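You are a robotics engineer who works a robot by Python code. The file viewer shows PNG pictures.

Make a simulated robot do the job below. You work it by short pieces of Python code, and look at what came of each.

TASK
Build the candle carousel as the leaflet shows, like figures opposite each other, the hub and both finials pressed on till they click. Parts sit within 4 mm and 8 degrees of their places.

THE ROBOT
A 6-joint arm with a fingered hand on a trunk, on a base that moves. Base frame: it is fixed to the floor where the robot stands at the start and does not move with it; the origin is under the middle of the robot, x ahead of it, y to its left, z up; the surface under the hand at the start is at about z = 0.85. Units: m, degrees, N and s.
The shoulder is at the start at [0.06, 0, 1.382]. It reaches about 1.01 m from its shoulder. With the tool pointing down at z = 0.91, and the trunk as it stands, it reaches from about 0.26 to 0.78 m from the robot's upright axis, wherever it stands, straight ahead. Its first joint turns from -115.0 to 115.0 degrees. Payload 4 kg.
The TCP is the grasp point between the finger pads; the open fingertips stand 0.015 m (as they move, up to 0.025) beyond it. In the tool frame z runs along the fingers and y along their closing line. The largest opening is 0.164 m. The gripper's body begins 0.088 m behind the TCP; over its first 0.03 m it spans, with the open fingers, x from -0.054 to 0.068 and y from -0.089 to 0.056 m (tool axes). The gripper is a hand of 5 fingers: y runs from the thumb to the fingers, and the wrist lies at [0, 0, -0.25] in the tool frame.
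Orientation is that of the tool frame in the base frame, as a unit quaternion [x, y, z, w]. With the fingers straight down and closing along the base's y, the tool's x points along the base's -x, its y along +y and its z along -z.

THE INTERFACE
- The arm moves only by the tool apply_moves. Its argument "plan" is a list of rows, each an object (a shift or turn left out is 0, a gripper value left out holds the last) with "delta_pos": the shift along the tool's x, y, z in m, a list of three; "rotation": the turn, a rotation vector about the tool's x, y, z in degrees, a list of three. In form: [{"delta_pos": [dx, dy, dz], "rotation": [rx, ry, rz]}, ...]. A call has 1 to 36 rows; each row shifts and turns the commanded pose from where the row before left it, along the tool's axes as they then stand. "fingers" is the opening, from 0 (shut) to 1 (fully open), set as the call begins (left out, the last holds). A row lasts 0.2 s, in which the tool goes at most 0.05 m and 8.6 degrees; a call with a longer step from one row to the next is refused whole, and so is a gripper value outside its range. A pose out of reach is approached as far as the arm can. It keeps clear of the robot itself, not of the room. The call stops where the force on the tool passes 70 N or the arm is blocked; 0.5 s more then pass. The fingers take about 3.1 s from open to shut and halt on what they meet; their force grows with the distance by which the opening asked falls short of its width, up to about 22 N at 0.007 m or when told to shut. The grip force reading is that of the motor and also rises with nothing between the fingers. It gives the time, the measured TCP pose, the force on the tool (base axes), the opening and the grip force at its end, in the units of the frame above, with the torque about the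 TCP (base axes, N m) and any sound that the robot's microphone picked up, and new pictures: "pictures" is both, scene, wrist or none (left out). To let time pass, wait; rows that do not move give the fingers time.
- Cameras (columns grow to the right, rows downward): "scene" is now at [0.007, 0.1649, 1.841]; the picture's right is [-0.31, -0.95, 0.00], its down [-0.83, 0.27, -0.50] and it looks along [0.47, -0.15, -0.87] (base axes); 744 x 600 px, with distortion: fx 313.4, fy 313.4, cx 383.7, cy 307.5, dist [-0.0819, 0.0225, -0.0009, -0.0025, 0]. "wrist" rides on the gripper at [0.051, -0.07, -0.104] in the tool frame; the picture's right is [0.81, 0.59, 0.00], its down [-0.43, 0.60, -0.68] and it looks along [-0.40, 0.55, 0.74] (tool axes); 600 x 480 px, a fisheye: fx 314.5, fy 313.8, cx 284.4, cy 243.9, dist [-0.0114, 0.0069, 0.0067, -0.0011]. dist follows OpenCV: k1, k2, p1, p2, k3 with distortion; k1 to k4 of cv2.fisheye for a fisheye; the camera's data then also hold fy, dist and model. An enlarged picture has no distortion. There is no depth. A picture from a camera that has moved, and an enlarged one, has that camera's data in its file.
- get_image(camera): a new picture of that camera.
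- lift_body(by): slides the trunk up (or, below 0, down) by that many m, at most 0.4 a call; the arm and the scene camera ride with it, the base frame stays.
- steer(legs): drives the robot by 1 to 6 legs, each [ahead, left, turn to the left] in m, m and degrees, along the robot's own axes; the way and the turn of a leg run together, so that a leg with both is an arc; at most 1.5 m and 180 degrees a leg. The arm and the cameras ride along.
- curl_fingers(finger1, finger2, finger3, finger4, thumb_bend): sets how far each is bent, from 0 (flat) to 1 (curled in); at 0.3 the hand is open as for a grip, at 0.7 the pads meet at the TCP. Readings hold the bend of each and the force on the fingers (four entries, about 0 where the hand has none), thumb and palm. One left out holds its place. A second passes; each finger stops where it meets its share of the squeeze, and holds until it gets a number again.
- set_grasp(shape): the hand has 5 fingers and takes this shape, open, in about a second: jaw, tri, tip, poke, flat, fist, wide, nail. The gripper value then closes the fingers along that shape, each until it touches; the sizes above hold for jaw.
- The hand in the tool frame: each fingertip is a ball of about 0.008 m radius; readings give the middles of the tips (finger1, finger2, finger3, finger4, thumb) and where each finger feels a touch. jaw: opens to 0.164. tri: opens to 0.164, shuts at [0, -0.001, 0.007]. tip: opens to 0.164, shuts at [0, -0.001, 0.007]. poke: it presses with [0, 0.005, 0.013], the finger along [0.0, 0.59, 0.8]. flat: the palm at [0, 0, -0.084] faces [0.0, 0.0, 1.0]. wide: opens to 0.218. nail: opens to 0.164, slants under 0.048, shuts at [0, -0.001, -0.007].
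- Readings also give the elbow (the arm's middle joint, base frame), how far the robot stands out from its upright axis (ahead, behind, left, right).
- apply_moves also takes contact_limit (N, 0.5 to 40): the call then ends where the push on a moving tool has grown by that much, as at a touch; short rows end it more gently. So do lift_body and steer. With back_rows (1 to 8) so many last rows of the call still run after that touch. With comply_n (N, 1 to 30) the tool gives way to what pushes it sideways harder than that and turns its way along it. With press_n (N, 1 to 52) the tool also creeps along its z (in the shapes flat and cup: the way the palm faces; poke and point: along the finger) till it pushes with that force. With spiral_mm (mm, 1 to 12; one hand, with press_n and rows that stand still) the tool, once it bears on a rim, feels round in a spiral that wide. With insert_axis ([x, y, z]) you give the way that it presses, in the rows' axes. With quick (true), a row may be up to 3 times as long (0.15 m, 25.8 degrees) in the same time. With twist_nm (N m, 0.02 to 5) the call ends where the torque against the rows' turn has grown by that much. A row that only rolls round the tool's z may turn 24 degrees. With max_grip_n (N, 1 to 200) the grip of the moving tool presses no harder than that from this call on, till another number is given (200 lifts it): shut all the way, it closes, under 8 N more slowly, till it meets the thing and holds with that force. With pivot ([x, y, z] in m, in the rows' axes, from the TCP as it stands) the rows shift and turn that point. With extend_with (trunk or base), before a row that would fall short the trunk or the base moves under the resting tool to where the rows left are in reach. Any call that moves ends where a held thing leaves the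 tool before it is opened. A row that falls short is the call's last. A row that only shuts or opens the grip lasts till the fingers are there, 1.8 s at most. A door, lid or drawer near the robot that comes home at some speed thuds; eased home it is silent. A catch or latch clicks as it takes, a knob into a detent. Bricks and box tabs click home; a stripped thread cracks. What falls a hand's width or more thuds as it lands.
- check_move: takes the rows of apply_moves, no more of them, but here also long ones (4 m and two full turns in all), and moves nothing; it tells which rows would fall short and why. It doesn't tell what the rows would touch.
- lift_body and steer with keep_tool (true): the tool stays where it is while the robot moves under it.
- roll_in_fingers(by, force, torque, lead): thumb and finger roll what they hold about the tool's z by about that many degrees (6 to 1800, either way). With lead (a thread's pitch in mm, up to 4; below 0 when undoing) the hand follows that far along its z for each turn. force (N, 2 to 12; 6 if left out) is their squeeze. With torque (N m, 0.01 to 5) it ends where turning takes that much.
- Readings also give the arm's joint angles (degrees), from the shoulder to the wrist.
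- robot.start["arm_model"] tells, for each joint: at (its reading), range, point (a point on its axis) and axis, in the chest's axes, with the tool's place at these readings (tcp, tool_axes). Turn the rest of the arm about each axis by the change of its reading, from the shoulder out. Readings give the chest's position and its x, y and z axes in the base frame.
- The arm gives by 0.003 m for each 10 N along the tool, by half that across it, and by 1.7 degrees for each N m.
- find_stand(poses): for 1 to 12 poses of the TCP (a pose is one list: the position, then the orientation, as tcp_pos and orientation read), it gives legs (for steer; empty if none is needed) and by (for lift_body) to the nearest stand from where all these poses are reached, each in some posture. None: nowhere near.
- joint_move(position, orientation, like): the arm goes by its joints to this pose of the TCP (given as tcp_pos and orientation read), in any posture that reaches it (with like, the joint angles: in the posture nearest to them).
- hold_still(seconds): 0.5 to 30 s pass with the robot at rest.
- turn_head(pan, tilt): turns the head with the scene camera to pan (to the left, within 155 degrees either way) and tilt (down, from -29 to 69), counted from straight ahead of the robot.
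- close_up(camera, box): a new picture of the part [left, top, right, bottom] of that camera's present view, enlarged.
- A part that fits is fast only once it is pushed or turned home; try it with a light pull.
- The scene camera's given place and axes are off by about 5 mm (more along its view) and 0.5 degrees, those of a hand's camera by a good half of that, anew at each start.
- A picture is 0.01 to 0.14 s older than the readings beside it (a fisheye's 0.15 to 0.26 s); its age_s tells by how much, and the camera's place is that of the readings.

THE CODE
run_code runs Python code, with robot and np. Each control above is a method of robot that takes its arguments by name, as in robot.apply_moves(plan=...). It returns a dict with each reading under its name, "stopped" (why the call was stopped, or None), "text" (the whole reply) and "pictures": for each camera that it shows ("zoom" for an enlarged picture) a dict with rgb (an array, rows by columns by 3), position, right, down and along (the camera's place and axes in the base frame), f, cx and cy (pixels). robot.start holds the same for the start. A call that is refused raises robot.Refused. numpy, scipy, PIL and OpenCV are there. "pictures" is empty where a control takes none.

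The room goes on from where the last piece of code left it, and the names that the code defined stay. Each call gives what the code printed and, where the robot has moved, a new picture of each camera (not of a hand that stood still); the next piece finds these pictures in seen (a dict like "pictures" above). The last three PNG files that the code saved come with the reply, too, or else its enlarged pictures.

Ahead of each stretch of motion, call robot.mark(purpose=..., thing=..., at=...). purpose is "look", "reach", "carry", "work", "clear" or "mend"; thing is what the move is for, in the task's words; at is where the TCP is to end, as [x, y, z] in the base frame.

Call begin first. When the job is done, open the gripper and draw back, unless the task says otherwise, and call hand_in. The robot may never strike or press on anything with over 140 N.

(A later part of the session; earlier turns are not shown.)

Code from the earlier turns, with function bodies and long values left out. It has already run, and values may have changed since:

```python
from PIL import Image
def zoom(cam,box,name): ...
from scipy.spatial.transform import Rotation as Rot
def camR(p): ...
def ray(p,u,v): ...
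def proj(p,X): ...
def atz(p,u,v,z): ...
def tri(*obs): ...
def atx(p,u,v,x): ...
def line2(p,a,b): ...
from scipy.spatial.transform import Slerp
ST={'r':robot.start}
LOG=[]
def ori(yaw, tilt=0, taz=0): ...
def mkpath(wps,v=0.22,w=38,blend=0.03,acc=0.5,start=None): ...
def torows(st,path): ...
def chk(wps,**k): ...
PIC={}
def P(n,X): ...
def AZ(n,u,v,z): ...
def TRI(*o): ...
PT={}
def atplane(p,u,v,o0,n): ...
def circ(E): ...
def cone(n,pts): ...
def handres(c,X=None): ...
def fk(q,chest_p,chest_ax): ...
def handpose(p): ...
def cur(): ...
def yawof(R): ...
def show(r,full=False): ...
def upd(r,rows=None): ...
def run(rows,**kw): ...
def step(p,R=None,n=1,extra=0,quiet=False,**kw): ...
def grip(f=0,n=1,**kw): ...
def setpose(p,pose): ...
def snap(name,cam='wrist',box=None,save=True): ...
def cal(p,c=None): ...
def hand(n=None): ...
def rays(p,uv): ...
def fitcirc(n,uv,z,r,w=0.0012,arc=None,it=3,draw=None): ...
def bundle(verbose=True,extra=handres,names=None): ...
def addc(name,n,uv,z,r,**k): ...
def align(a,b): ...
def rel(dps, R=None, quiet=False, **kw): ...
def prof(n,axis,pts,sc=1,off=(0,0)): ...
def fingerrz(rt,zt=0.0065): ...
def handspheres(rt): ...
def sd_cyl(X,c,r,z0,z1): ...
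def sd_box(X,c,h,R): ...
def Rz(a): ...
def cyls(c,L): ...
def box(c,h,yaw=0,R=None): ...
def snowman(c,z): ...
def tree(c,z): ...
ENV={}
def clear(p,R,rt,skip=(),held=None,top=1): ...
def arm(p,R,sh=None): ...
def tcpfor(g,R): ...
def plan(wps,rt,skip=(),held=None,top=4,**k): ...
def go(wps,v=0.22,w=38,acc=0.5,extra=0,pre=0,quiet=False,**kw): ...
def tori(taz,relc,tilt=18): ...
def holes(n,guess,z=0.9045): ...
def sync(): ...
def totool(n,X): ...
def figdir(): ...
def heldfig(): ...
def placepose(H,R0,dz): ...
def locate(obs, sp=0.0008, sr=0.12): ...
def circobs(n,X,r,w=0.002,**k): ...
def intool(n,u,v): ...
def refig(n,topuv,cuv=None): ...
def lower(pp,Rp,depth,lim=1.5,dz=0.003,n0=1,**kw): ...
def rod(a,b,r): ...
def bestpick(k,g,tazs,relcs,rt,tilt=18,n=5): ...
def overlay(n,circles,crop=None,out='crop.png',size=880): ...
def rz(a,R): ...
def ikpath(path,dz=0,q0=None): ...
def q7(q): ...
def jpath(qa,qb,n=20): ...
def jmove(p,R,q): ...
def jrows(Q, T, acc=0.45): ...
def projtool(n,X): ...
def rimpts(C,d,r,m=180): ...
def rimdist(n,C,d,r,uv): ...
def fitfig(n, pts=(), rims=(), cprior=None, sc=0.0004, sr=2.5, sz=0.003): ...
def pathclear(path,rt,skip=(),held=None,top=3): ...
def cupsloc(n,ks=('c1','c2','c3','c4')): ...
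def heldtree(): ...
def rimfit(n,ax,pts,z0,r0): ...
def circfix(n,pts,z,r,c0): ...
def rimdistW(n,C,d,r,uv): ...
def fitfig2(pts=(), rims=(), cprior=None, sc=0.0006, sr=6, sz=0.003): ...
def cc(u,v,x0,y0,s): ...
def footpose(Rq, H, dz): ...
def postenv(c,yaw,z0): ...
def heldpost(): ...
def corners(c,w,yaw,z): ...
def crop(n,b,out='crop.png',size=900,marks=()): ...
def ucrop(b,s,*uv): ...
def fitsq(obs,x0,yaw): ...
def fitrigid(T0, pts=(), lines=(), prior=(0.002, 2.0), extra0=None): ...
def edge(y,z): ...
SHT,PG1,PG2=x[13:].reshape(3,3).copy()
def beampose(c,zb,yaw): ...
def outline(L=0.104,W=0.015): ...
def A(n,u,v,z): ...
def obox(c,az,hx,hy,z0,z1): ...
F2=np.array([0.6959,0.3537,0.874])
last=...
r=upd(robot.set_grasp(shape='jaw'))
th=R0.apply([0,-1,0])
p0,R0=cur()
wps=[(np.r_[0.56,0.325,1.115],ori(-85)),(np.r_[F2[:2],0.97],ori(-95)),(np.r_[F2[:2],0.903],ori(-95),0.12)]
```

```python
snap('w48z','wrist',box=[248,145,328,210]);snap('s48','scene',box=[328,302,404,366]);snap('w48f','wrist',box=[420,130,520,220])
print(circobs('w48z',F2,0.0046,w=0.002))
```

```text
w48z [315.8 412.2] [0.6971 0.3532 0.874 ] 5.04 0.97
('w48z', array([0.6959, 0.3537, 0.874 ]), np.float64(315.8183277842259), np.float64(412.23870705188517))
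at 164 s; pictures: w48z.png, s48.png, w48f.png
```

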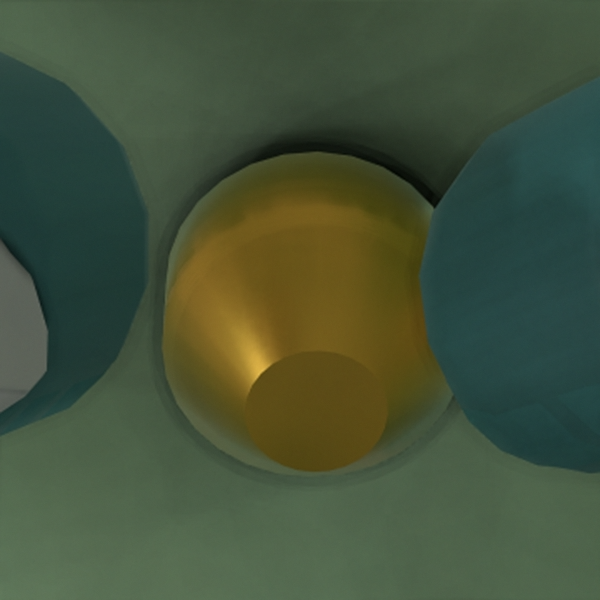

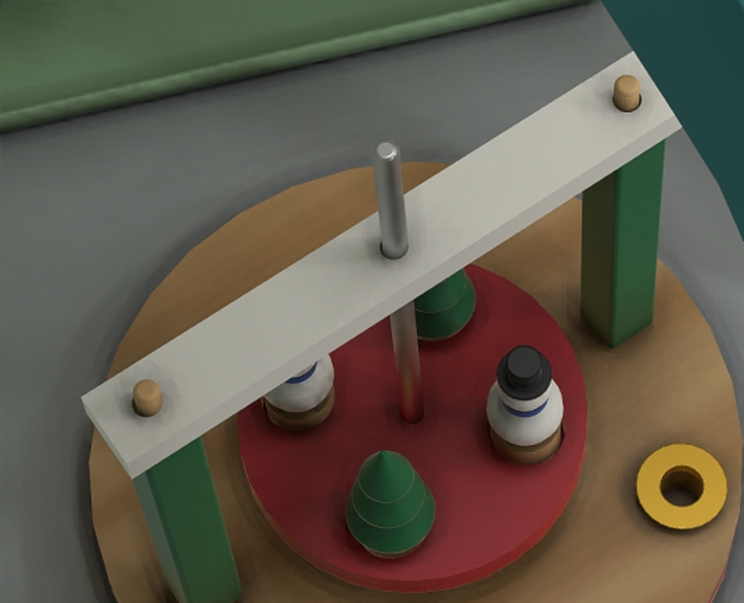

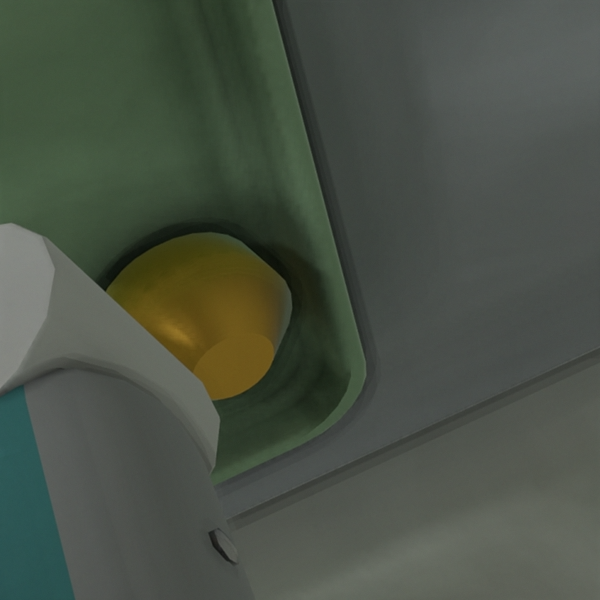

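```python
F1=np.array([0.7526,0.4334,0.874])
o1=circobs('w48f',F1,0.005,w=0.002);o2=circobs('w48z',F2,0.005,w=0.002)
locate([o1,o2],sr=0.08)
print(hand('w48z'))
overlay('w48z',[(np.r_[F2[:2],z],r_,c) for z,r_,c in[(0.874,0.005,(255,0,0)),(0.854,0.009,(0,0,255)),(0.859,0.0112,(0,255,0)),(0.864,0.0112,(255,0,255))]],out='a.png',size=700)
overlay('w48f',[(np.r_[F1[:2],z],r_,c) for z,r_,c in[(0.874,0.005,(255,0,0)),(0.854,0.009,(0,0,255)),(0.859,0.0112,(0,255,0)),(0.864,0.0112,(255,0,255))]],out='b.png',size=700)
for nm,X in(('s48a',PG1),('s48b',PG2)):
    u=P('sfull',X);snap(nm,'scene',box=[u[0]-8,u[1]-6,u[0]+8,u[1]+9],save=False)
im=np.hstack([PIC['s48a']['rgb'],PIC['s48b']['rgb']]);Image.fromarray(im).save('c.png');print(im.shape)
```

```text
w48f [232.2 366.5] [0.7543 0.4337 0.874 ] 5.04 0.69
   w48z [315.8 412.2] [0.6971 0.3532 0.874 ] 5.04 0.97
locate ('wrist', 78) [-0.53 -0.02 -1.06] [-0.    0.03 -0.  ] res mm [0.07 0.04]
(array([0.6954, 0.3525, 0.9035]), Rotation.from_matrix(array([[ 0.0862,  0.9963,  0.0038],
                            [ 0.9963, -0.0862, -0.0041],
                            [-0.0037,  0.0042, -1.    ]])))
(603, 1488, 3)
at 164 s; pictures: a.png, b.png, c.png
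```

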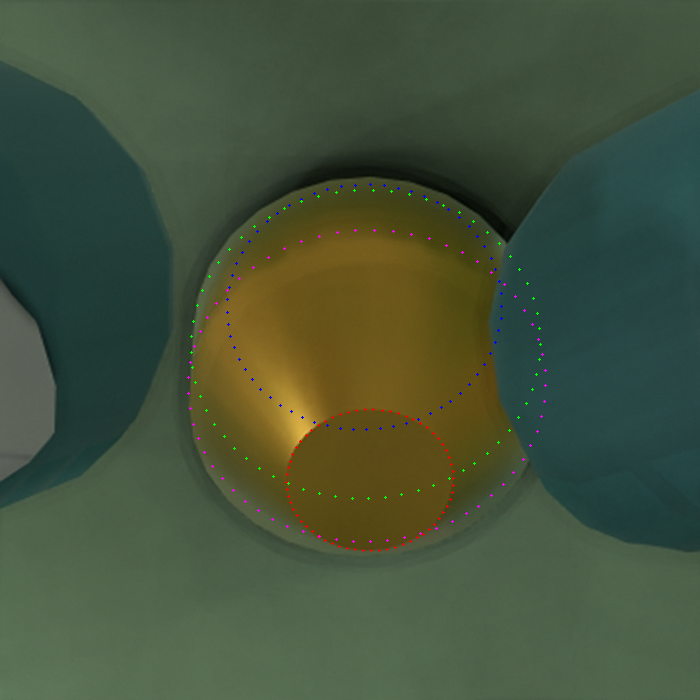

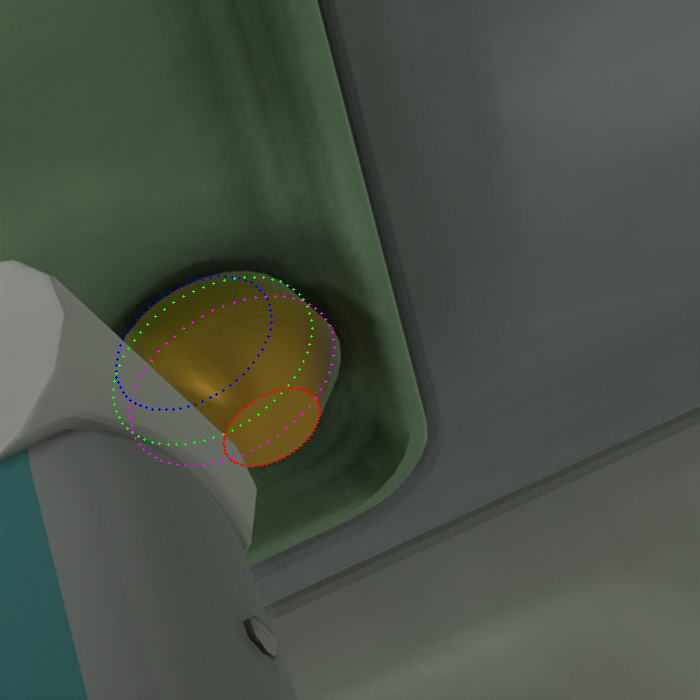

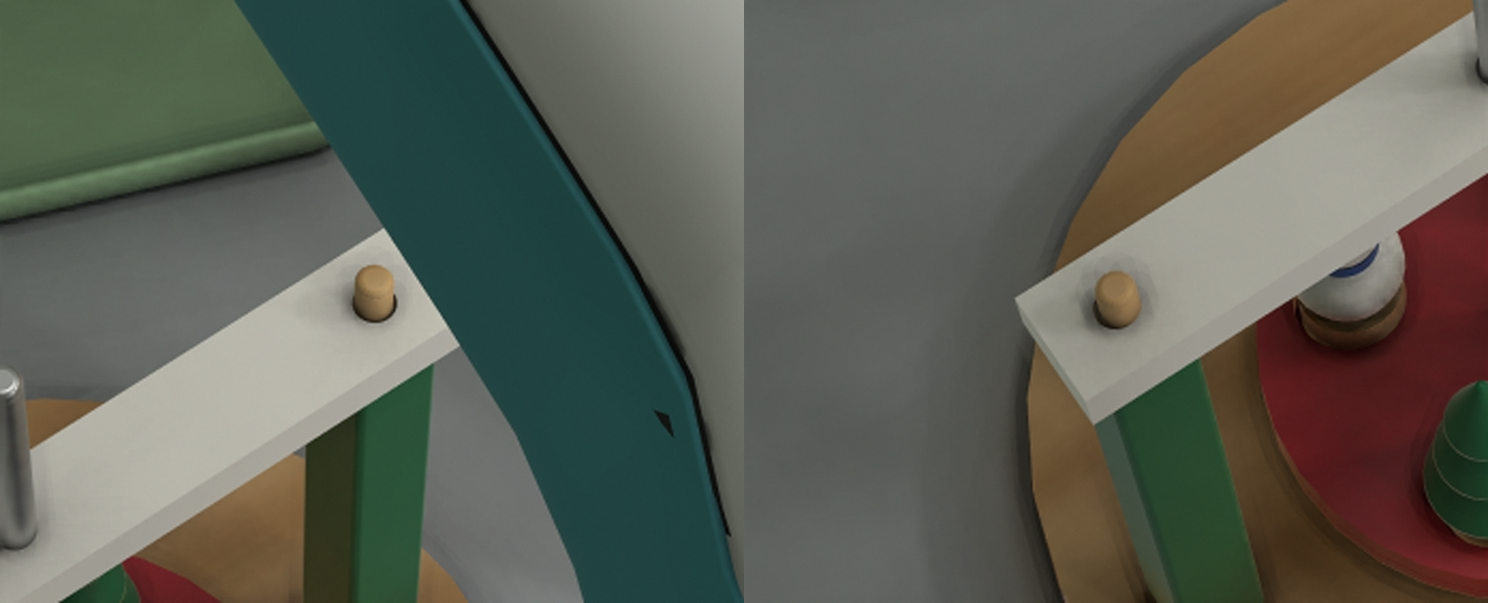

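```python
print(AZ('s48a',373.5,278,1.043),AZ('s48b',370.5,283,1.043),AZ('s48a',375,303,1.032),AZ('s48b',372.5,308,1.032))
sync()
Rg=ori(-95)
step(np.r_[F2[:2],0.8725],Rg,n=3,extra=0)
snap('w49z','wrist',box=[238,165,338,245])
o=circobs('w49z',F2,0.005,w=0.002);print(totool('w49z',AZ('w49z',o[2],o[3],0.874)))
```

```text
[0.4595 0.2063 1.043 ] [0.4065 0.3727 1.043 ] [0.4596 0.2057 1.032 ] [0.4064 0.3737 1.032 ]
pose [0.6959 0.3543 0.8727] z [-0.0022  0.0035 -1.    ] yaw -94.98 {'stopped': None, 'tcp_pos': [0.6965, 0.3557, 0.873], 'contact_force': [-0.3, -0.1, 0.3], 'ft_torque': [-0.02, -0.01, 0.01], 'opening': 0.0385, 'grasp_force': 0.0, 'finger forces': [0.0, 0.1, 0.0, 0.1, 0.0, 0.0], 'joint angles': [-14.8, 76.1, 0.0, 67.8, 0.8, 36.1, 19.0]}
  err mm [-0.0477  0.6073  0.1857]
   w49z [302.4 470.7] [0.6963 0.3538 0.874 ] 5.07 0.86
[-0.0005  0.0004 -0.0013]
at 165 s; pictures: scene, wrist, w49z.png
```

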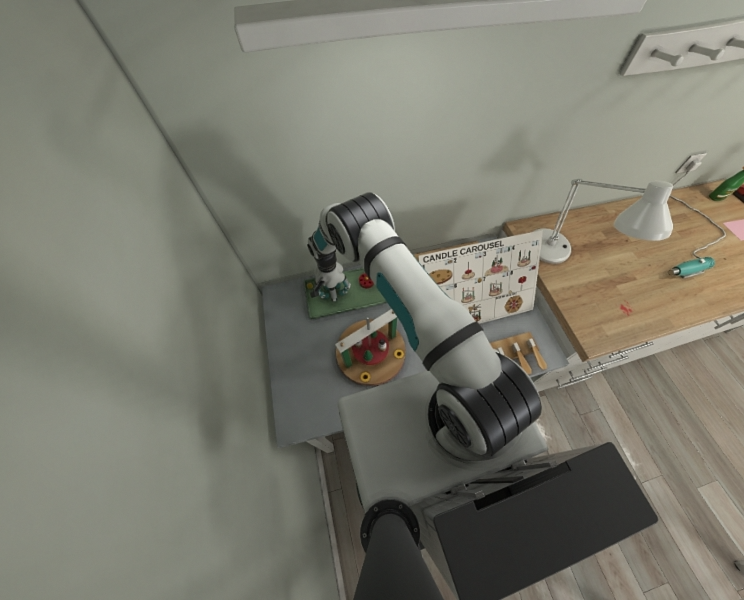

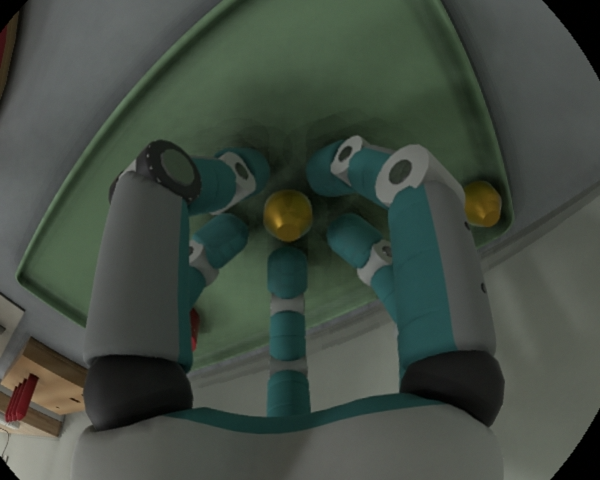

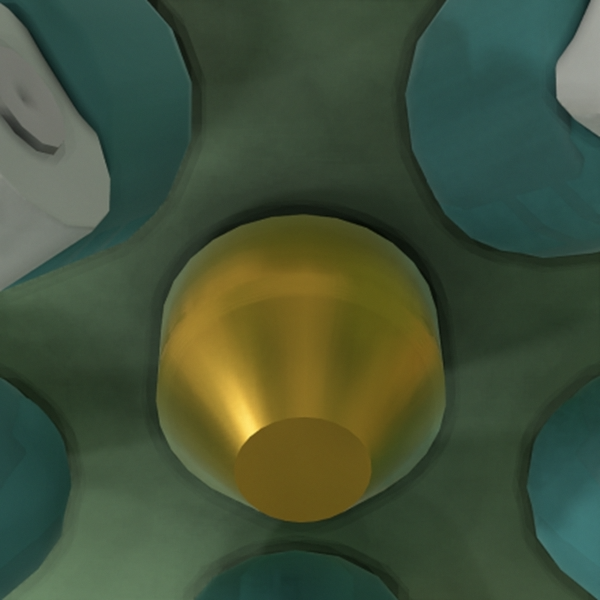

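```python
locate([o],sr=0.05);sync();print(cur()[0])
r=grip(0,max_grip_n=10)
snap('w50z','wrist',box=[238,165,338,245])
```

```text
locate ('wrist', 80) [-0.27 -0.15 -0.09] [-0.  0. -0.] res mm [0.02]
[0.6956 0.3542 0.8726]
pose [0.6957 0.3543 0.8726] z [-0.0031  0.0049 -1.    ] yaw -94.97 {'stopped': None, 'tcp_pos': [0.6964, 0.3544, 0.8729], 'contact_force': [-0.9, -0.6, 0.3], 'ft_torque': [-0.01, 0.0, -0.01], 'opening': 0.016, 'grasp_force': 10.0, 'finger forces': [6.4, 5.7, 6.2, 6.3, 5.3, 0.1], 'joint angles': [-14.8, 76.2, 0.0, 67.8, 0.8, 36.1, 19.0]}
  extra {'mean force': [-0.01, -0.01, 0.43], 'touch': [[0.0108, -0.0028, 0.0066], [0.0072, 0.0091, 0.0062], [-0.0059, 0.0078, 0.0067], [-0.0093, -0.0036, 0.0069], [-0.0005, -0.0105, 0.0069]]}
  tips [[0.015, -0.0044, 0.0071], [0.0097, 0.0146, 0.007], [-0.0092, 0.0138, 0.007], [-0.015, -0.0052, 0.0067], [0.0006, -0.0174, 0.0065]]
at 166 s; pictures: scene, wrist, w50z.png
```

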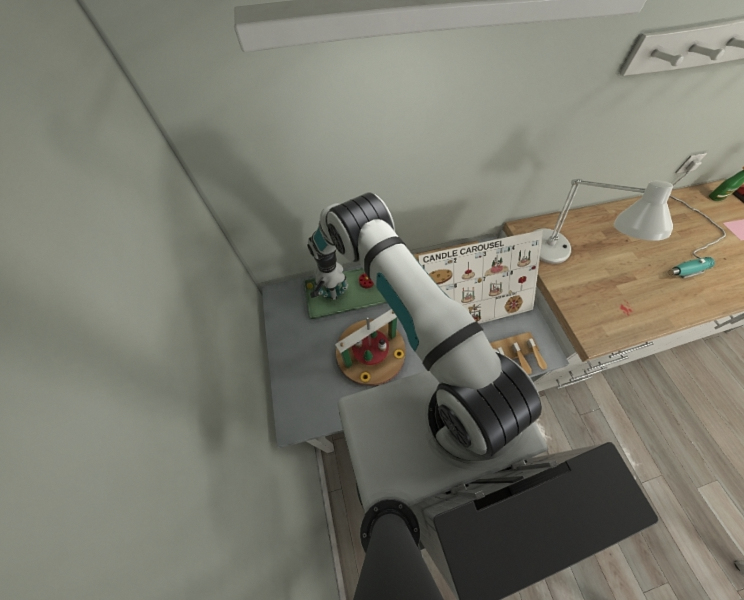

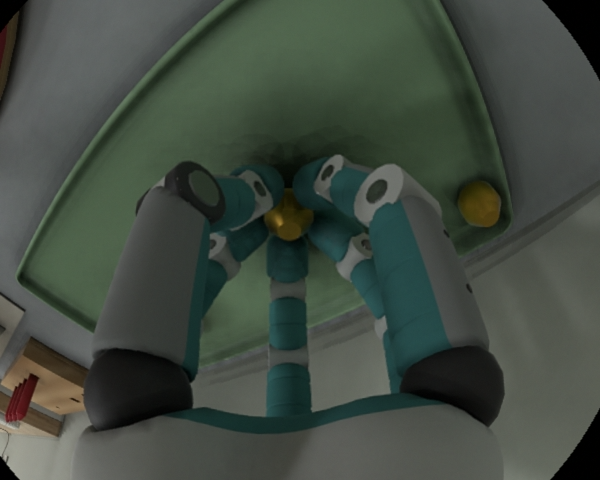

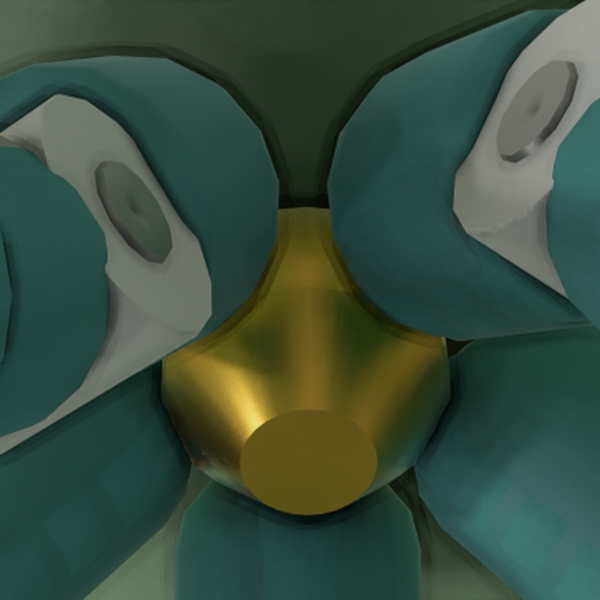

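```python
ENV.pop('fin2',None)
PG2=np.array([0.4062,0.3730,1.043]);PG1=np.array([0.4594,0.2062,1.043])
robot.mark(purpose='carry',thing='finial',at=[0.4062,0.373,1.051])
p0,R0=cur()
wps=[(p0+[0,0,0.04],R0,0.12),(np.r_[0.56,0.365,1.09],ori(-90)),(np.r_[PG2[:2]+[0.02,0],1.112],ori(-85)),(np.r_[PG2[:2],1.098],ori(-85),0.1)]
plan(wps,0.0165,held=np.array([[0,0,0.009,0.012,9]]))
go(wps)
snap('w51','wrist',box=[238,120,338,245]);snap('w51w','wrist',save=False)
```

```text
clearance [(-2.4, 'table', 9, 0), (34.0, 'post2', 9, 14), (40.3, 'shaft', 3, 11), (43.2, 'trayrim2', 4, 0)]
14 rows; every row is in reach
pose [0.405  0.3737 1.0975] z [-0.0005  0.0019 -1.    ] yaw -84.97 {'stopped': None, 'tcp_pos': [0.4057, 0.3734, 1.0974], 'contact_force': [0.2, 0.2, 0.7], 'ft_torque': [0.0, 0.0, -0.03], 'opening': 0.0167, 'grasp_force': 9.3, 'finger forces': [10.3, 9.2, 10.2, 9.8, 9.1, 0.1], 'joint angles': [-29.9, 19.8, 0.0, 135.8, 0.4, 24.3, 24.4]}
  extra {'touch': [[0.0125, -0.0024, 0.007], [0.008, 0.0096, 0.007], [-0.006, 0.0079, 0.0075], [-0.0092, -0.0032, 0.0061], [0.0002, -0.0106, 0.0056]]}
  err mm [-1.2421  0.7419 -0.4804] deg [0.1106 0.0289 0.0288]
at 169 s; pictures: scene, wrist, w51.png
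```

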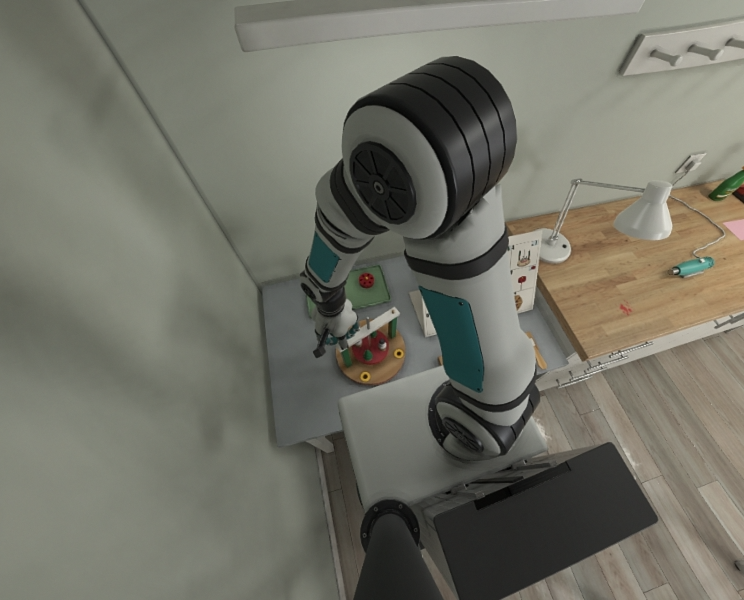

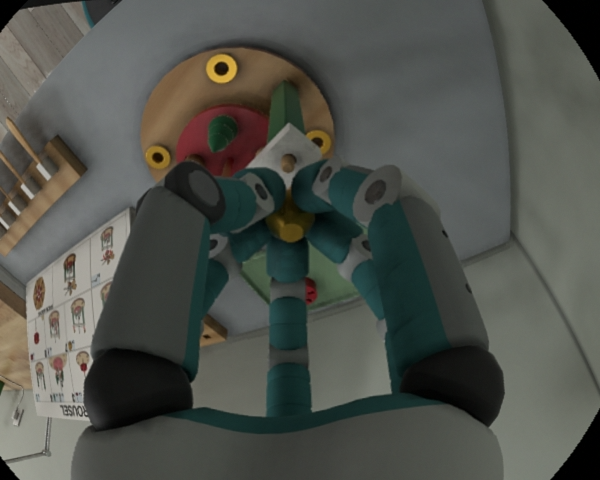

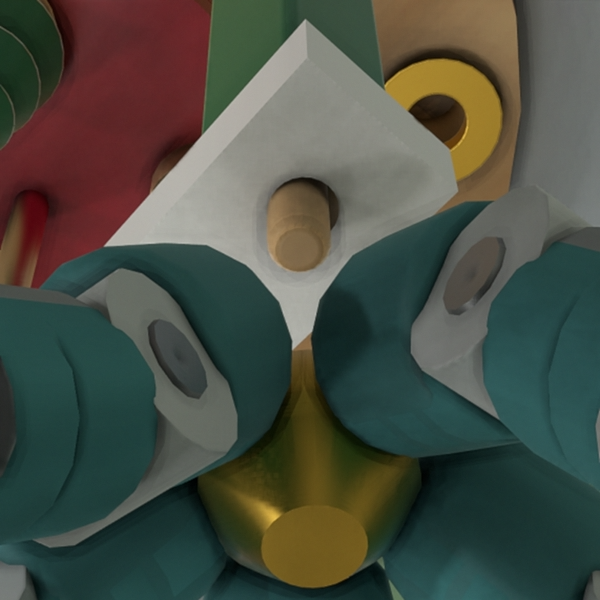

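```python
snap('w51c','wrist',box=[135,40,345,180],save=False)
obs=[circobs('w51c',PT[k],0.0074,w=0.002) for k in('c3','c4')]
locate(obs,sr=0.05)
hp,hR=hand('w51');print(hp)
snap('w51p','wrist',box=[270,148,308,182]);
u,c,rr,q=fitcirc('w51p',P('w51p',AZ('w51',298,248,1.043)),1.043,0.0025,w=0.0008);print(u,c,rr,q)
print(TRI(('w51p',*u),('s48b',370.5,283)))
# finial top: solve height from its radius 5.05 mm
def fintop(n,guess):
    z=guess[2];
    for it in range(3):
        u,c,rr,q=fitcirc(n,P(n,guess),z,0.00505,w=0.0015,it=4)
        cam=cal(n)['position'];c2=cam+(c-cam)*0.00505/rr;guess=c2;z=c2[2]
    print(n,'top',c2,'tool',np.round(totool(n,c2)*1000,2),'q',round(q,2),'at fixed z',np.round(totool(n,AZ(n,*u,hand(n)[0][2]+0.0012))*1000,2));return c2
fintop('w50z',np.r_[F2[:2],0.874]);fintop('w51',hp+hR.apply([0.001,0,-0.0012]))
```

```text
w51c [274.8 220.7] [0.3466 0.334  0.8765] 7.67 0.9
   w51c [125.5 460.3] [0.3869 0.2075 0.8765] 7.4 0.82
locate ('wrist', 83) [ 1.43 -0.93  0.14] [-0.02 -0.02  0.03] res mm [0.14 0.17]
[0.4065 0.3728 1.0977]
[292.7302 330.4753] [0.4068 0.3732 1.043 ] 0.003036932730208278 0.7777777777777778
(array([0.4076, 0.3727, 1.0411]), [0.0002, 0.0002])
w50z top [0.6959 0.3545 0.8738] tool [ 0.22  0.22 -1.16] q 0.94 at fixed z [ 0.24  0.19 -1.2 ]
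w51 top [0.4061 0.3743 1.1012] tool [ 1.49 -0.25 -3.49] q 0.94 at fixed z [ 0.4   1.39 -1.2 ]
at 169 s; pictures: w51p.png
```

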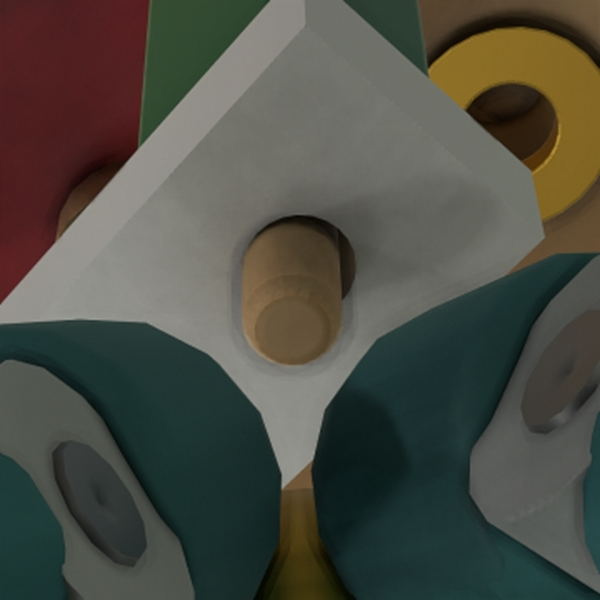

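```python
snap('w51z','wrist',box=[238,165,338,245],save=False)
Image.fromarray(np.hstack([PIC['w50z']['rgb'],PIC['w51z']['rgb']])).save('a.png')
fintop('w51z',hp+hR.apply([0.001,0,-0.0012]))
snap('w51t','wrist',box=[272,214,312,250],save=False);fintop('w51t',hp+hR.apply([0.001,0,-0.0012]))
print(ST['r']['fingertips'])
u=P('sfull',hp);snap('s51','scene',box=[u[0]-12,u[1]-8,u[0]+16,u[1]+16])
```

```text
w51z top [0.4062 0.3742 1.1011] tool [ 1.45 -0.17 -3.43] q 0.92 at fixed z [ 0.39  1.43 -1.2 ]
w51t top [0.4062 0.3742 1.101 ] tool [ 1.38 -0.09 -3.25] q 0.92 at fixed z [ 0.4   1.38 -1.2 ]
[[0.015, -0.0044, 0.0071], [0.0102, 0.014, 0.0054], [-0.0092, 0.0138, 0.007], [-0.0135, -0.0051, 0.0069], [-0.0003, -0.016, 0.0053]]
at 169 s; pictures: a.png, s51.png
```

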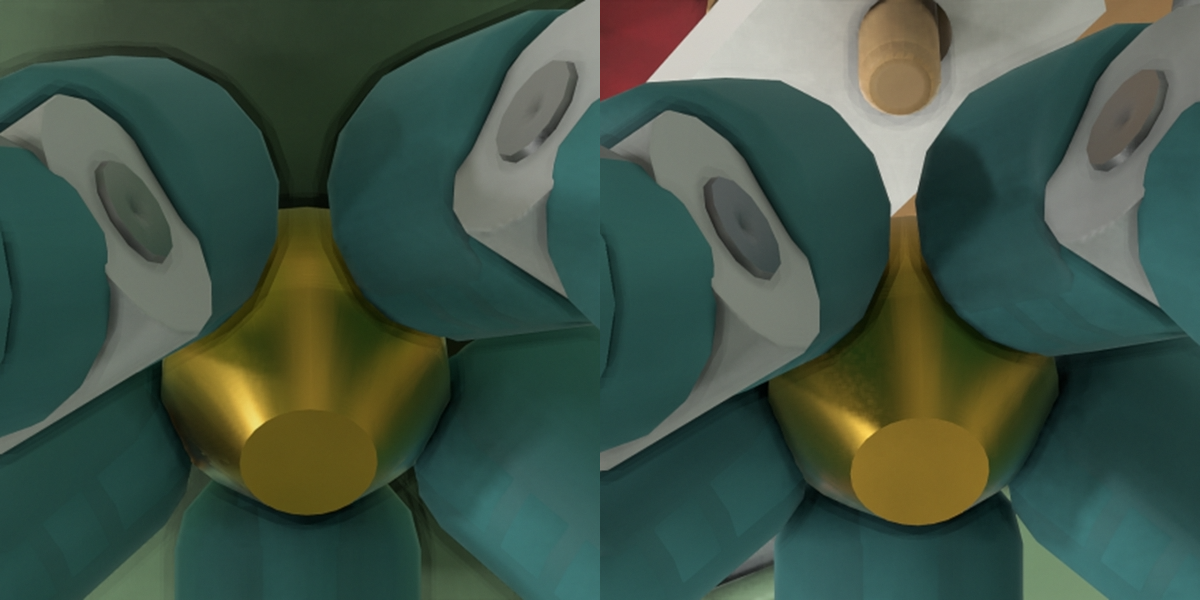

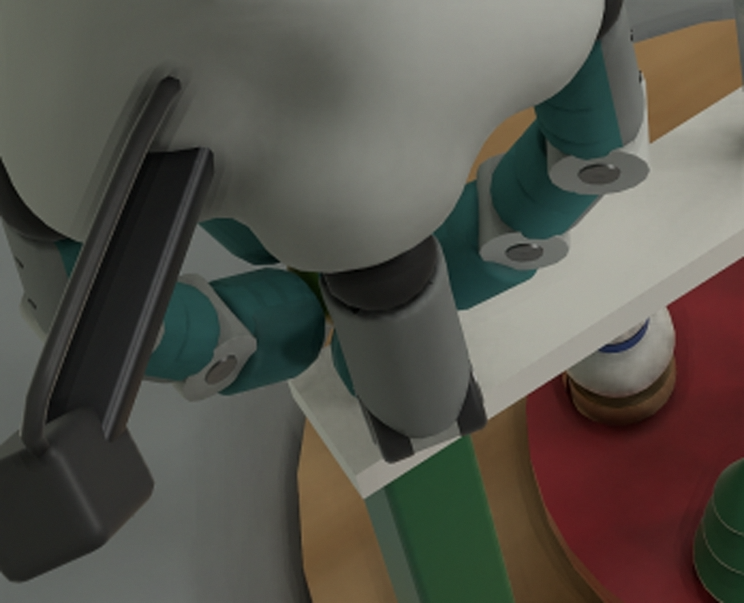

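```python
sync();p0,R0=cur()
Rp=ori(-85);tb=np.array([0.0008,0.0002,0.0174]);peg=np.array([0.4071,0.3729,1.042])
pp=peg-Rp.apply(tb)+[0,0,0.004];print(pp)
sl=Slerp([0,1],Rot.concatenate([R0,Rp]))
path=[(p0+(pp-p0)*t,sl(t)) for t in np.linspace(0,1,8)[1:]]+[(pp-[0,0,z],Rp) for z in np.arange(0.002,0.0181,0.002)]
r=run(torows((p0,R0),path),contact_limit=3);show(r);print((cur()[0]-pp)*1000)
snap('w52z','wrist',box=[238,165,338,245])
```

```text
[0.407  0.3721 1.0634]
pose [0.407  0.3732 1.0605] z [-0.0028  0.0025 -1.    ] yaw -84.91 {'stopped': "stopped in row 10: the force on the tool changed by as much as was asked; the commanded pose now lies on the row's line, as far along as the tool got", 'tcp_pos': [0.4073, 0.373, 1.0607], 'contact_force': [0.3, -0.4, 0.3], 'ft_torque': [0.0, 0.04, -0.01], 'opening': 0.0164, 'grasp_force': 10.1, 'finger forces': [10.1, 9.6, 10.1, 9.0, 9.4, 0.0], 'joint angles': [-29.7, 26.1, 0.0, 134.7, 0.6, 19.2, 23.9]}
  extra {'touch': [[0.0123, -0.0031, 0.0071], [0.0068, 0.0094, 0.0072], [-0.0063, 0.008, 0.0064], [-0.0089, -0.003, 0.0071], [-0.0001, -0.0111, 0.0059]], 'stopped in row 10': "the force on the tool changed by as much as was asked; the commanded pose now lies on the row's line, as far along as the tool got"}
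[-0.0067  1.0885 -2.8971]
at 172 s; pictures: scene, wrist, w52z.png
```

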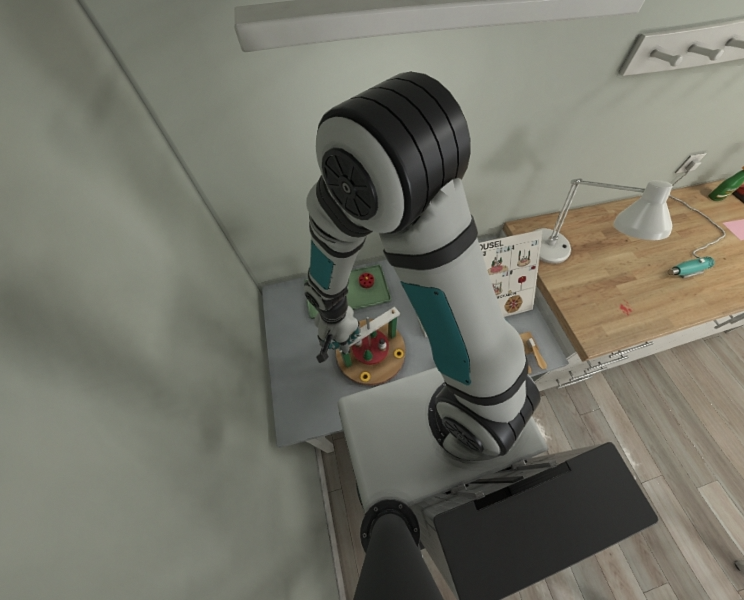

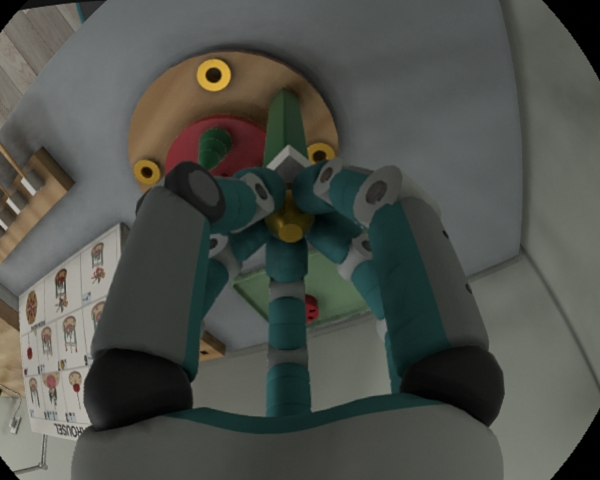

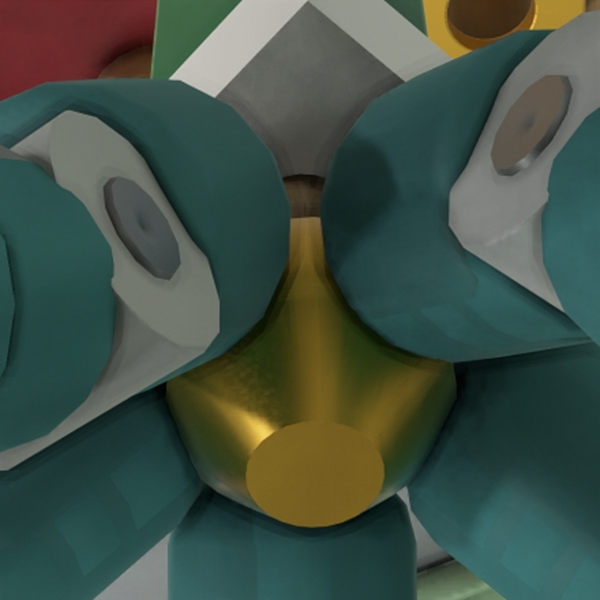

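```python
snap('w52c','wrist',box=[120,45,345,195],save=False)
obs=[circobs('w52c',PT[k],0.0074,w=0.002) for k in('c3','c4')]
locate(obs,sr=0.05)
hp,hR=hand('w52z');print(hp,'finial bottom',hp+hR.apply(tb))
fintop('w52z',hp+hR.apply([0.001,0,-0.002]))
print('beam corner now',AZ('w52z',309,2,1.032),'before',AZ('w51p',305,25,1.032))
print('peg base rim now',AZ('w52z',303,176,1.032),'before',AZ('w51p',298,216,1.032))
```

```text
w52c [282.6 224.7] [0.3472 0.3333 0.8765] 7.62 0.9
   w52c [136.7 462. ] [0.3878 0.2071 0.8765] 7.38 0.78
locate ('wrist', 85) [ 0.81 -0.34  0.32] [-0.01 -0.02  0.01] res mm [0.02 0.03]
[0.4078 0.3728 1.0609] finial bottom [0.4079 0.3737 1.0435]
w52z top [0.4079 0.3737 1.0639] tool [ 0.84  0.13 -3.  ] q 0.88 at fixed z [-0.03  1.42 -1.2 ]
beam corner now [0.3898 0.3844 1.032 ] before [0.3904 0.3842 1.032 ]
peg base rim now [0.4029 0.3761 1.032 ] before [0.4035 0.3759 1.032 ]
at 172 s; pictures: 421_zoom.png
```

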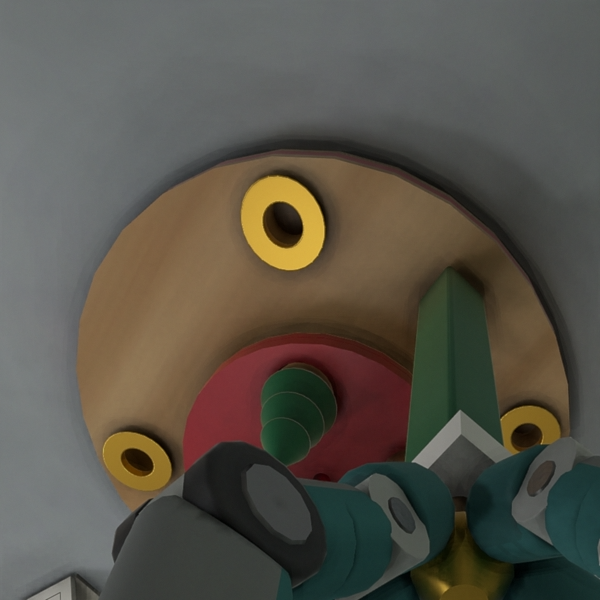

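```python
sync();p0,R0=cur()
r=lower(p0+[-0.0015,-0.0005,0.0005],R0,0.015,lim=4,dz=0.002)
snap('w53z','wrist',box=[238,165,338,245])
```

```text
pose [0.4064 0.3729 1.0606] z [-0.0026  0.0031 -1.    ] yaw -84.94 {'stopped': "stopped in row 4: the force on the tool changed by as much as was asked; the commanded pose now lies on the row's line, as far along as the tool got", 'tcp_pos': [0.4069, 0.3726, 1.0602], 'contact_force': [0.2, -0.1, 0.3], 'ft_torque': [0.01, 0.02, -0.01], 'opening': 0.0166, 'grasp_force': 10.0, 'finger forces': [10.8, 10.1, 10.3, 9.2, 10.0, 0.1], 'joint angles': [-29.6, 26.1, 0.0, 134.9, 0.6, 18.9, 23.8]}
  extra {'touch': [[0.0101, -0.0031, 0.006], [0.0072, 0.0098, 0.0062], [-0.0064, 0.0075, 0.0065], [-0.0099, -0.0033, 0.0066], [-0.0005, -0.0111, 0.0061]], 'stopped in row 4': "the force on the tool changed by as much as was asked; the commanded pose now lies on the row's line, as far along as the tool got"}
  sank mm [ 0.0916  0.5714 -0.7168]
at 173 s; pictures: scene, wrist, w53z.png
```

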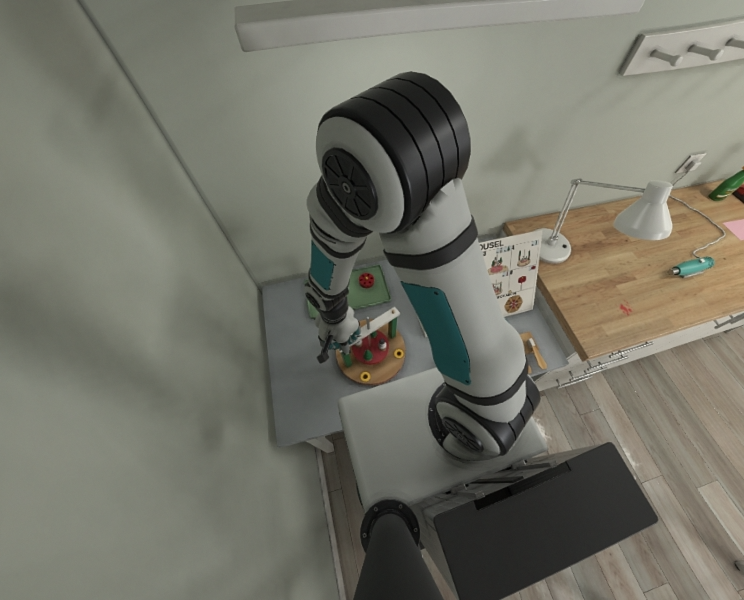

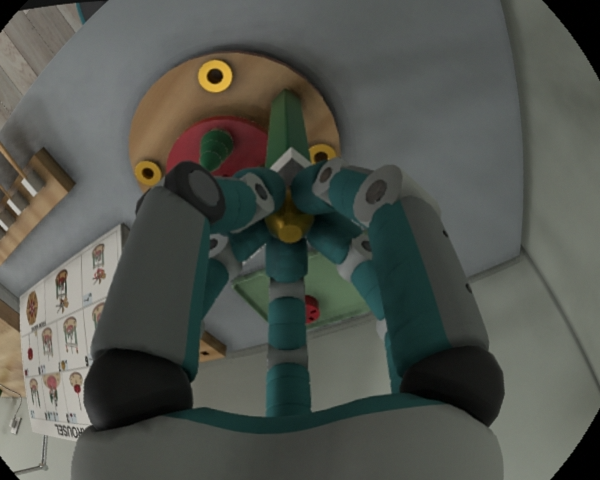

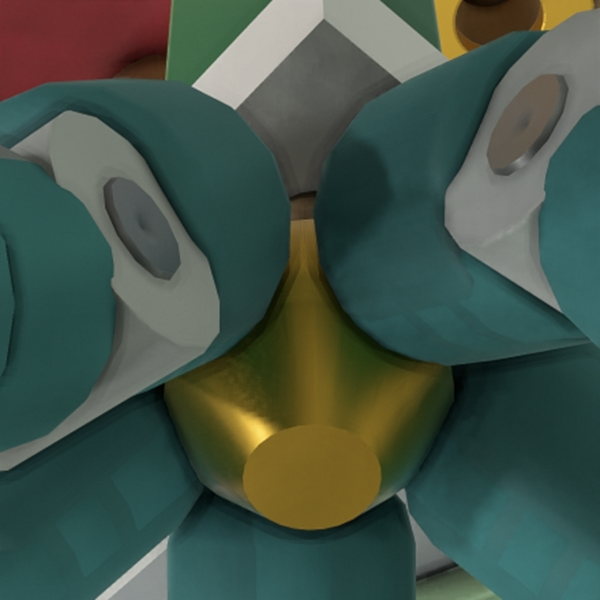

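```python
def rel_peg(n,uv,zoff=0):
    hp,hR=hand(n);zb=hp[2]-0.0174-0.011+zoff
    c=AZ(n,*uv,zb);pg=c+[0.0164,-0.011,0.011];print(n,'peg in tool',np.round(totool(n,pg)*1000,2))
for zo in(-0.001,0,0.001):
    rel_peg('w52z',(309,2),zo);rel_peg('w53z',(324,20),zo)
fintop('w53z',hp+hR.apply([0.001,0,-0.002]))
u=P('sfull',PG2);snap('s53','scene',box=[u[0]-12,u[1]-12,u[0]+16,u[1]+12])
```

```text
w52z peg in tool [ 0.52 -1.32 18.4 ]
w53z peg in tool [ 0.61  0.62 18.4 ]
w52z peg in tool [ 0.79 -1.74 17.41]
w53z peg in tool [ 0.88  0.19 17.4 ]
w52z peg in tool [ 1.06 -2.15 16.41]
w53z peg in tool [ 1.15 -0.24 16.4 ]
w53z top [0.4068 0.3733 1.0634] tool [ 0.37  0.4  -2.76] q 0.88 at fixed z [-0.38  1.52 -1.2 ]
at 173 s; pictures: s53.png
```

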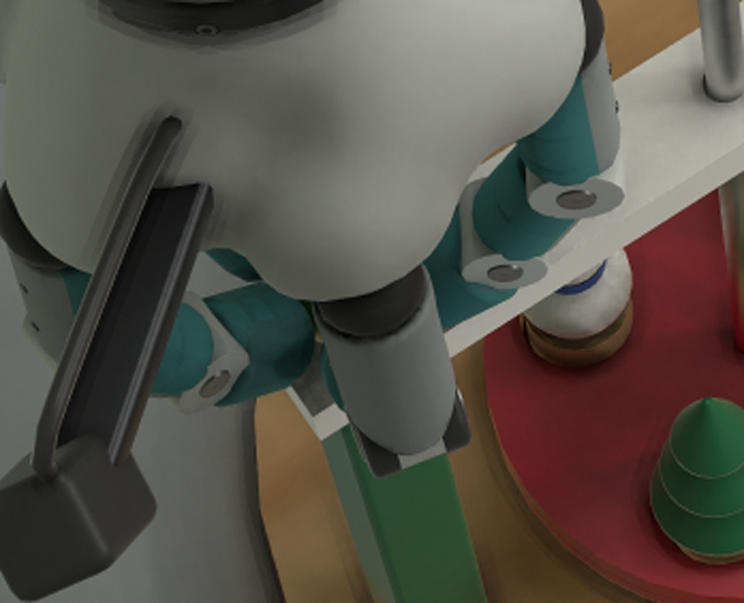

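```python
robot.mark(purpose='work',thing='finial',at=[0.4064,0.3729,1.049])
p0,R0=cur()
r=rel([[0,0,-0.0015]]*11,contact_limit=14,fingers=0,max_grip_n=20)
print(r['text'][-600:])
snap('w54z','wrist',box=[238,165,338,245])
```

```text
pose [0.4068 0.3731 1.0515] z [-0.0023  0.0031 -1.    ] yaw -84.92 {'stopped': "stopped in row 11: the force on the tool changed by as much as was asked; the commanded pose now lies on the row's line, as far along as the tool got", 'tcp_pos': [0.407, 0.3742, 1.052], 'contact_force': [-0.1, 0.1, 2.8], 'ft_torque': [0.08, 0.03, 0.01], 'opening': 0.0168, 'grasp_force': 19.7, 'finger forces': [19.9, 19.9, 19.4, 18.7, 20.6, 0.0], 'joint angles': [-29.4, 27.9, 0.0, 134.5, 1.0, 17.6, 23.3]}
  extra {'touch': [[0.0114, -0.0028, 0.0061], [0.0071, 0.0091, 0.006], [-0.0058, 0.0077, 0.0062], [-0.0083, -0.0035, 0.0062], [-0.0001, -0.0097, 0.0065]], 'heard': 'snap', 'stopped in row 11': "the force on the tool changed by as much as was asked; the commanded pose now lies on the row's line, as far along as the tool got"}
  moved mm [ 0.4443  0.1708 -9.1774]
065]]
joint angles: [-29.4, 27.9, 0.0, 134.5, 1.0, 17.6, 23.3]
elbow: [0.2653, 0.2894, 1.6758]
joints allow a turn about the tool's z of: [150.0, -200.0]
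trunk travel left (down, up): [-0.91, 0.08]
robot x, y, heading: [0.0331, 0.1926, -0.1]
stands out: [0.432, 0.325, 0.308, 0.308]
chest position: [0.0336, 0.1958, 1.3805]
chest axes: [[1.0, -0.0018, -0.0009], [0.0018, 1.0, -0.0016], [0.0009, 0.0016, 1.0]]
head pan, tilt: [-17.8, 60.1]
heard: snap
stopped in row 11: the force on the tool changed by as much as was asked; the commanded pose now lies on the row's line, as far along as the tool got
at 176 s; pictures: scene, wrist, w54z.png
```

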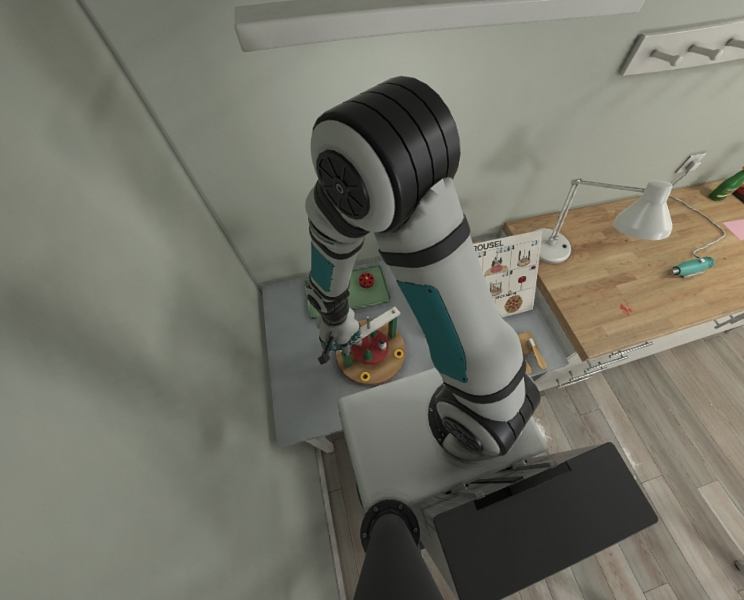

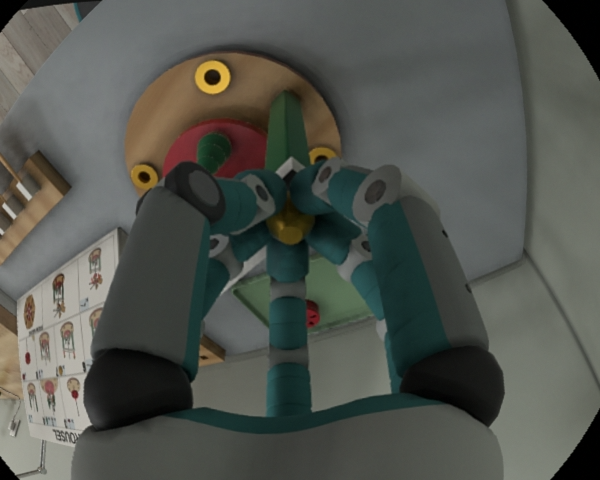

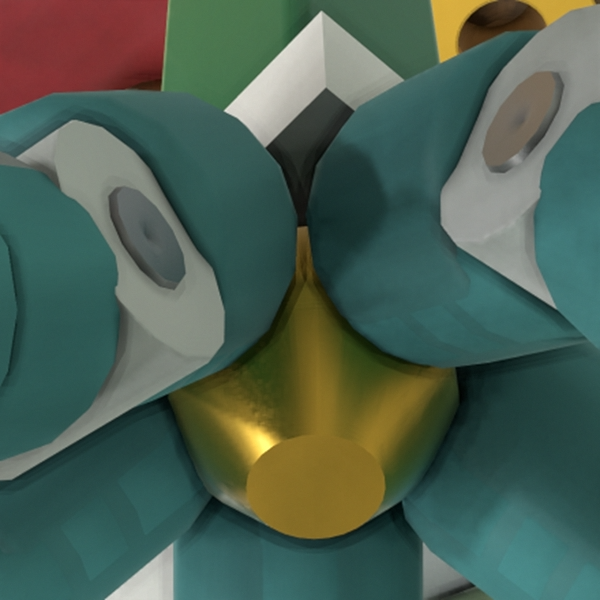

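```python
snap('w54c','wrist',box=[120,45,345,195],save=False)
obs=[circobs('w54c',PT[k],0.0074,w=0.002) for k in('c3','c4')]
locate(obs,sr=0.05)
hp,hR=hand('w54z');print(hp);fintop('w54z',hp+hR.apply([0.001,0,-0.003]))
print('corner',AZ('w54z',326,88,1.032))
p0,R0=cur()
r=rel([[0,0,0.001]]*4,contact_limit=5)
snap('w55z','wrist',box=[238,165,338,245],save=False);snap('w55c','wrist',box=[120,45,345,195],save=False)
Image.fromarray(np.vstack([np.hstack([PIC['w54z']['rgb'],PIC['w55z']['rgb']]),np.hstack([PIC['w54c']['rgb'],PIC['w55c']['rgb']])])).save('a.png')
```

```text
w54c [280.  230.7] [0.3477 0.3339 0.8765] 7.66 0.94
   w54c [130.8 473. ] [0.3884 0.2068 0.8765] 7.45 0.78
locate ('wrist', 88) [ 0.46 -0.97 -0.53] [-0.   -0.    0.01] res mm [0.18 0.14]
[0.4073 0.3721 1.0509]
w54z top [0.4083 0.3725 1.0542] tool [ 0.29  0.97 -3.24] q 0.89 at fixed z [-0.7   2.45 -1.21]
corner [0.3915 0.3836 1.032 ]
pose [0.4064 0.3731 1.055 ] z [-0.0024  0.0034 -1.    ] yaw -84.91 {'stopped': None, 'tcp_pos': [0.4058, 0.3734, 1.0548], 'contact_force': [-0.9, 0.5, -0.7], 'ft_torque': [0.03, 0.02, 0.01], 'opening': 0.017, 'grasp_force': 20.0, 'finger forces': [19.6, 20.0, 19.7, 18.4, 19.7, 0.1], 'joint angles': [-29.6, 27.2, 0.0, 134.8, 1.0, 17.9, 23.6]}
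  extra {'touch': [[0.0113, -0.003, 0.0063], [0.0078, 0.009, 0.0055], [-0.0051, 0.0101, 0.0057], [-0.009, -0.0038, 0.0056], [-0.0001, -0.0112, 0.0066]]}
  moved mm [-0.4834 -0.0068  3.578 ]
at 177 s; pictures: scene, wrist, a.png
```

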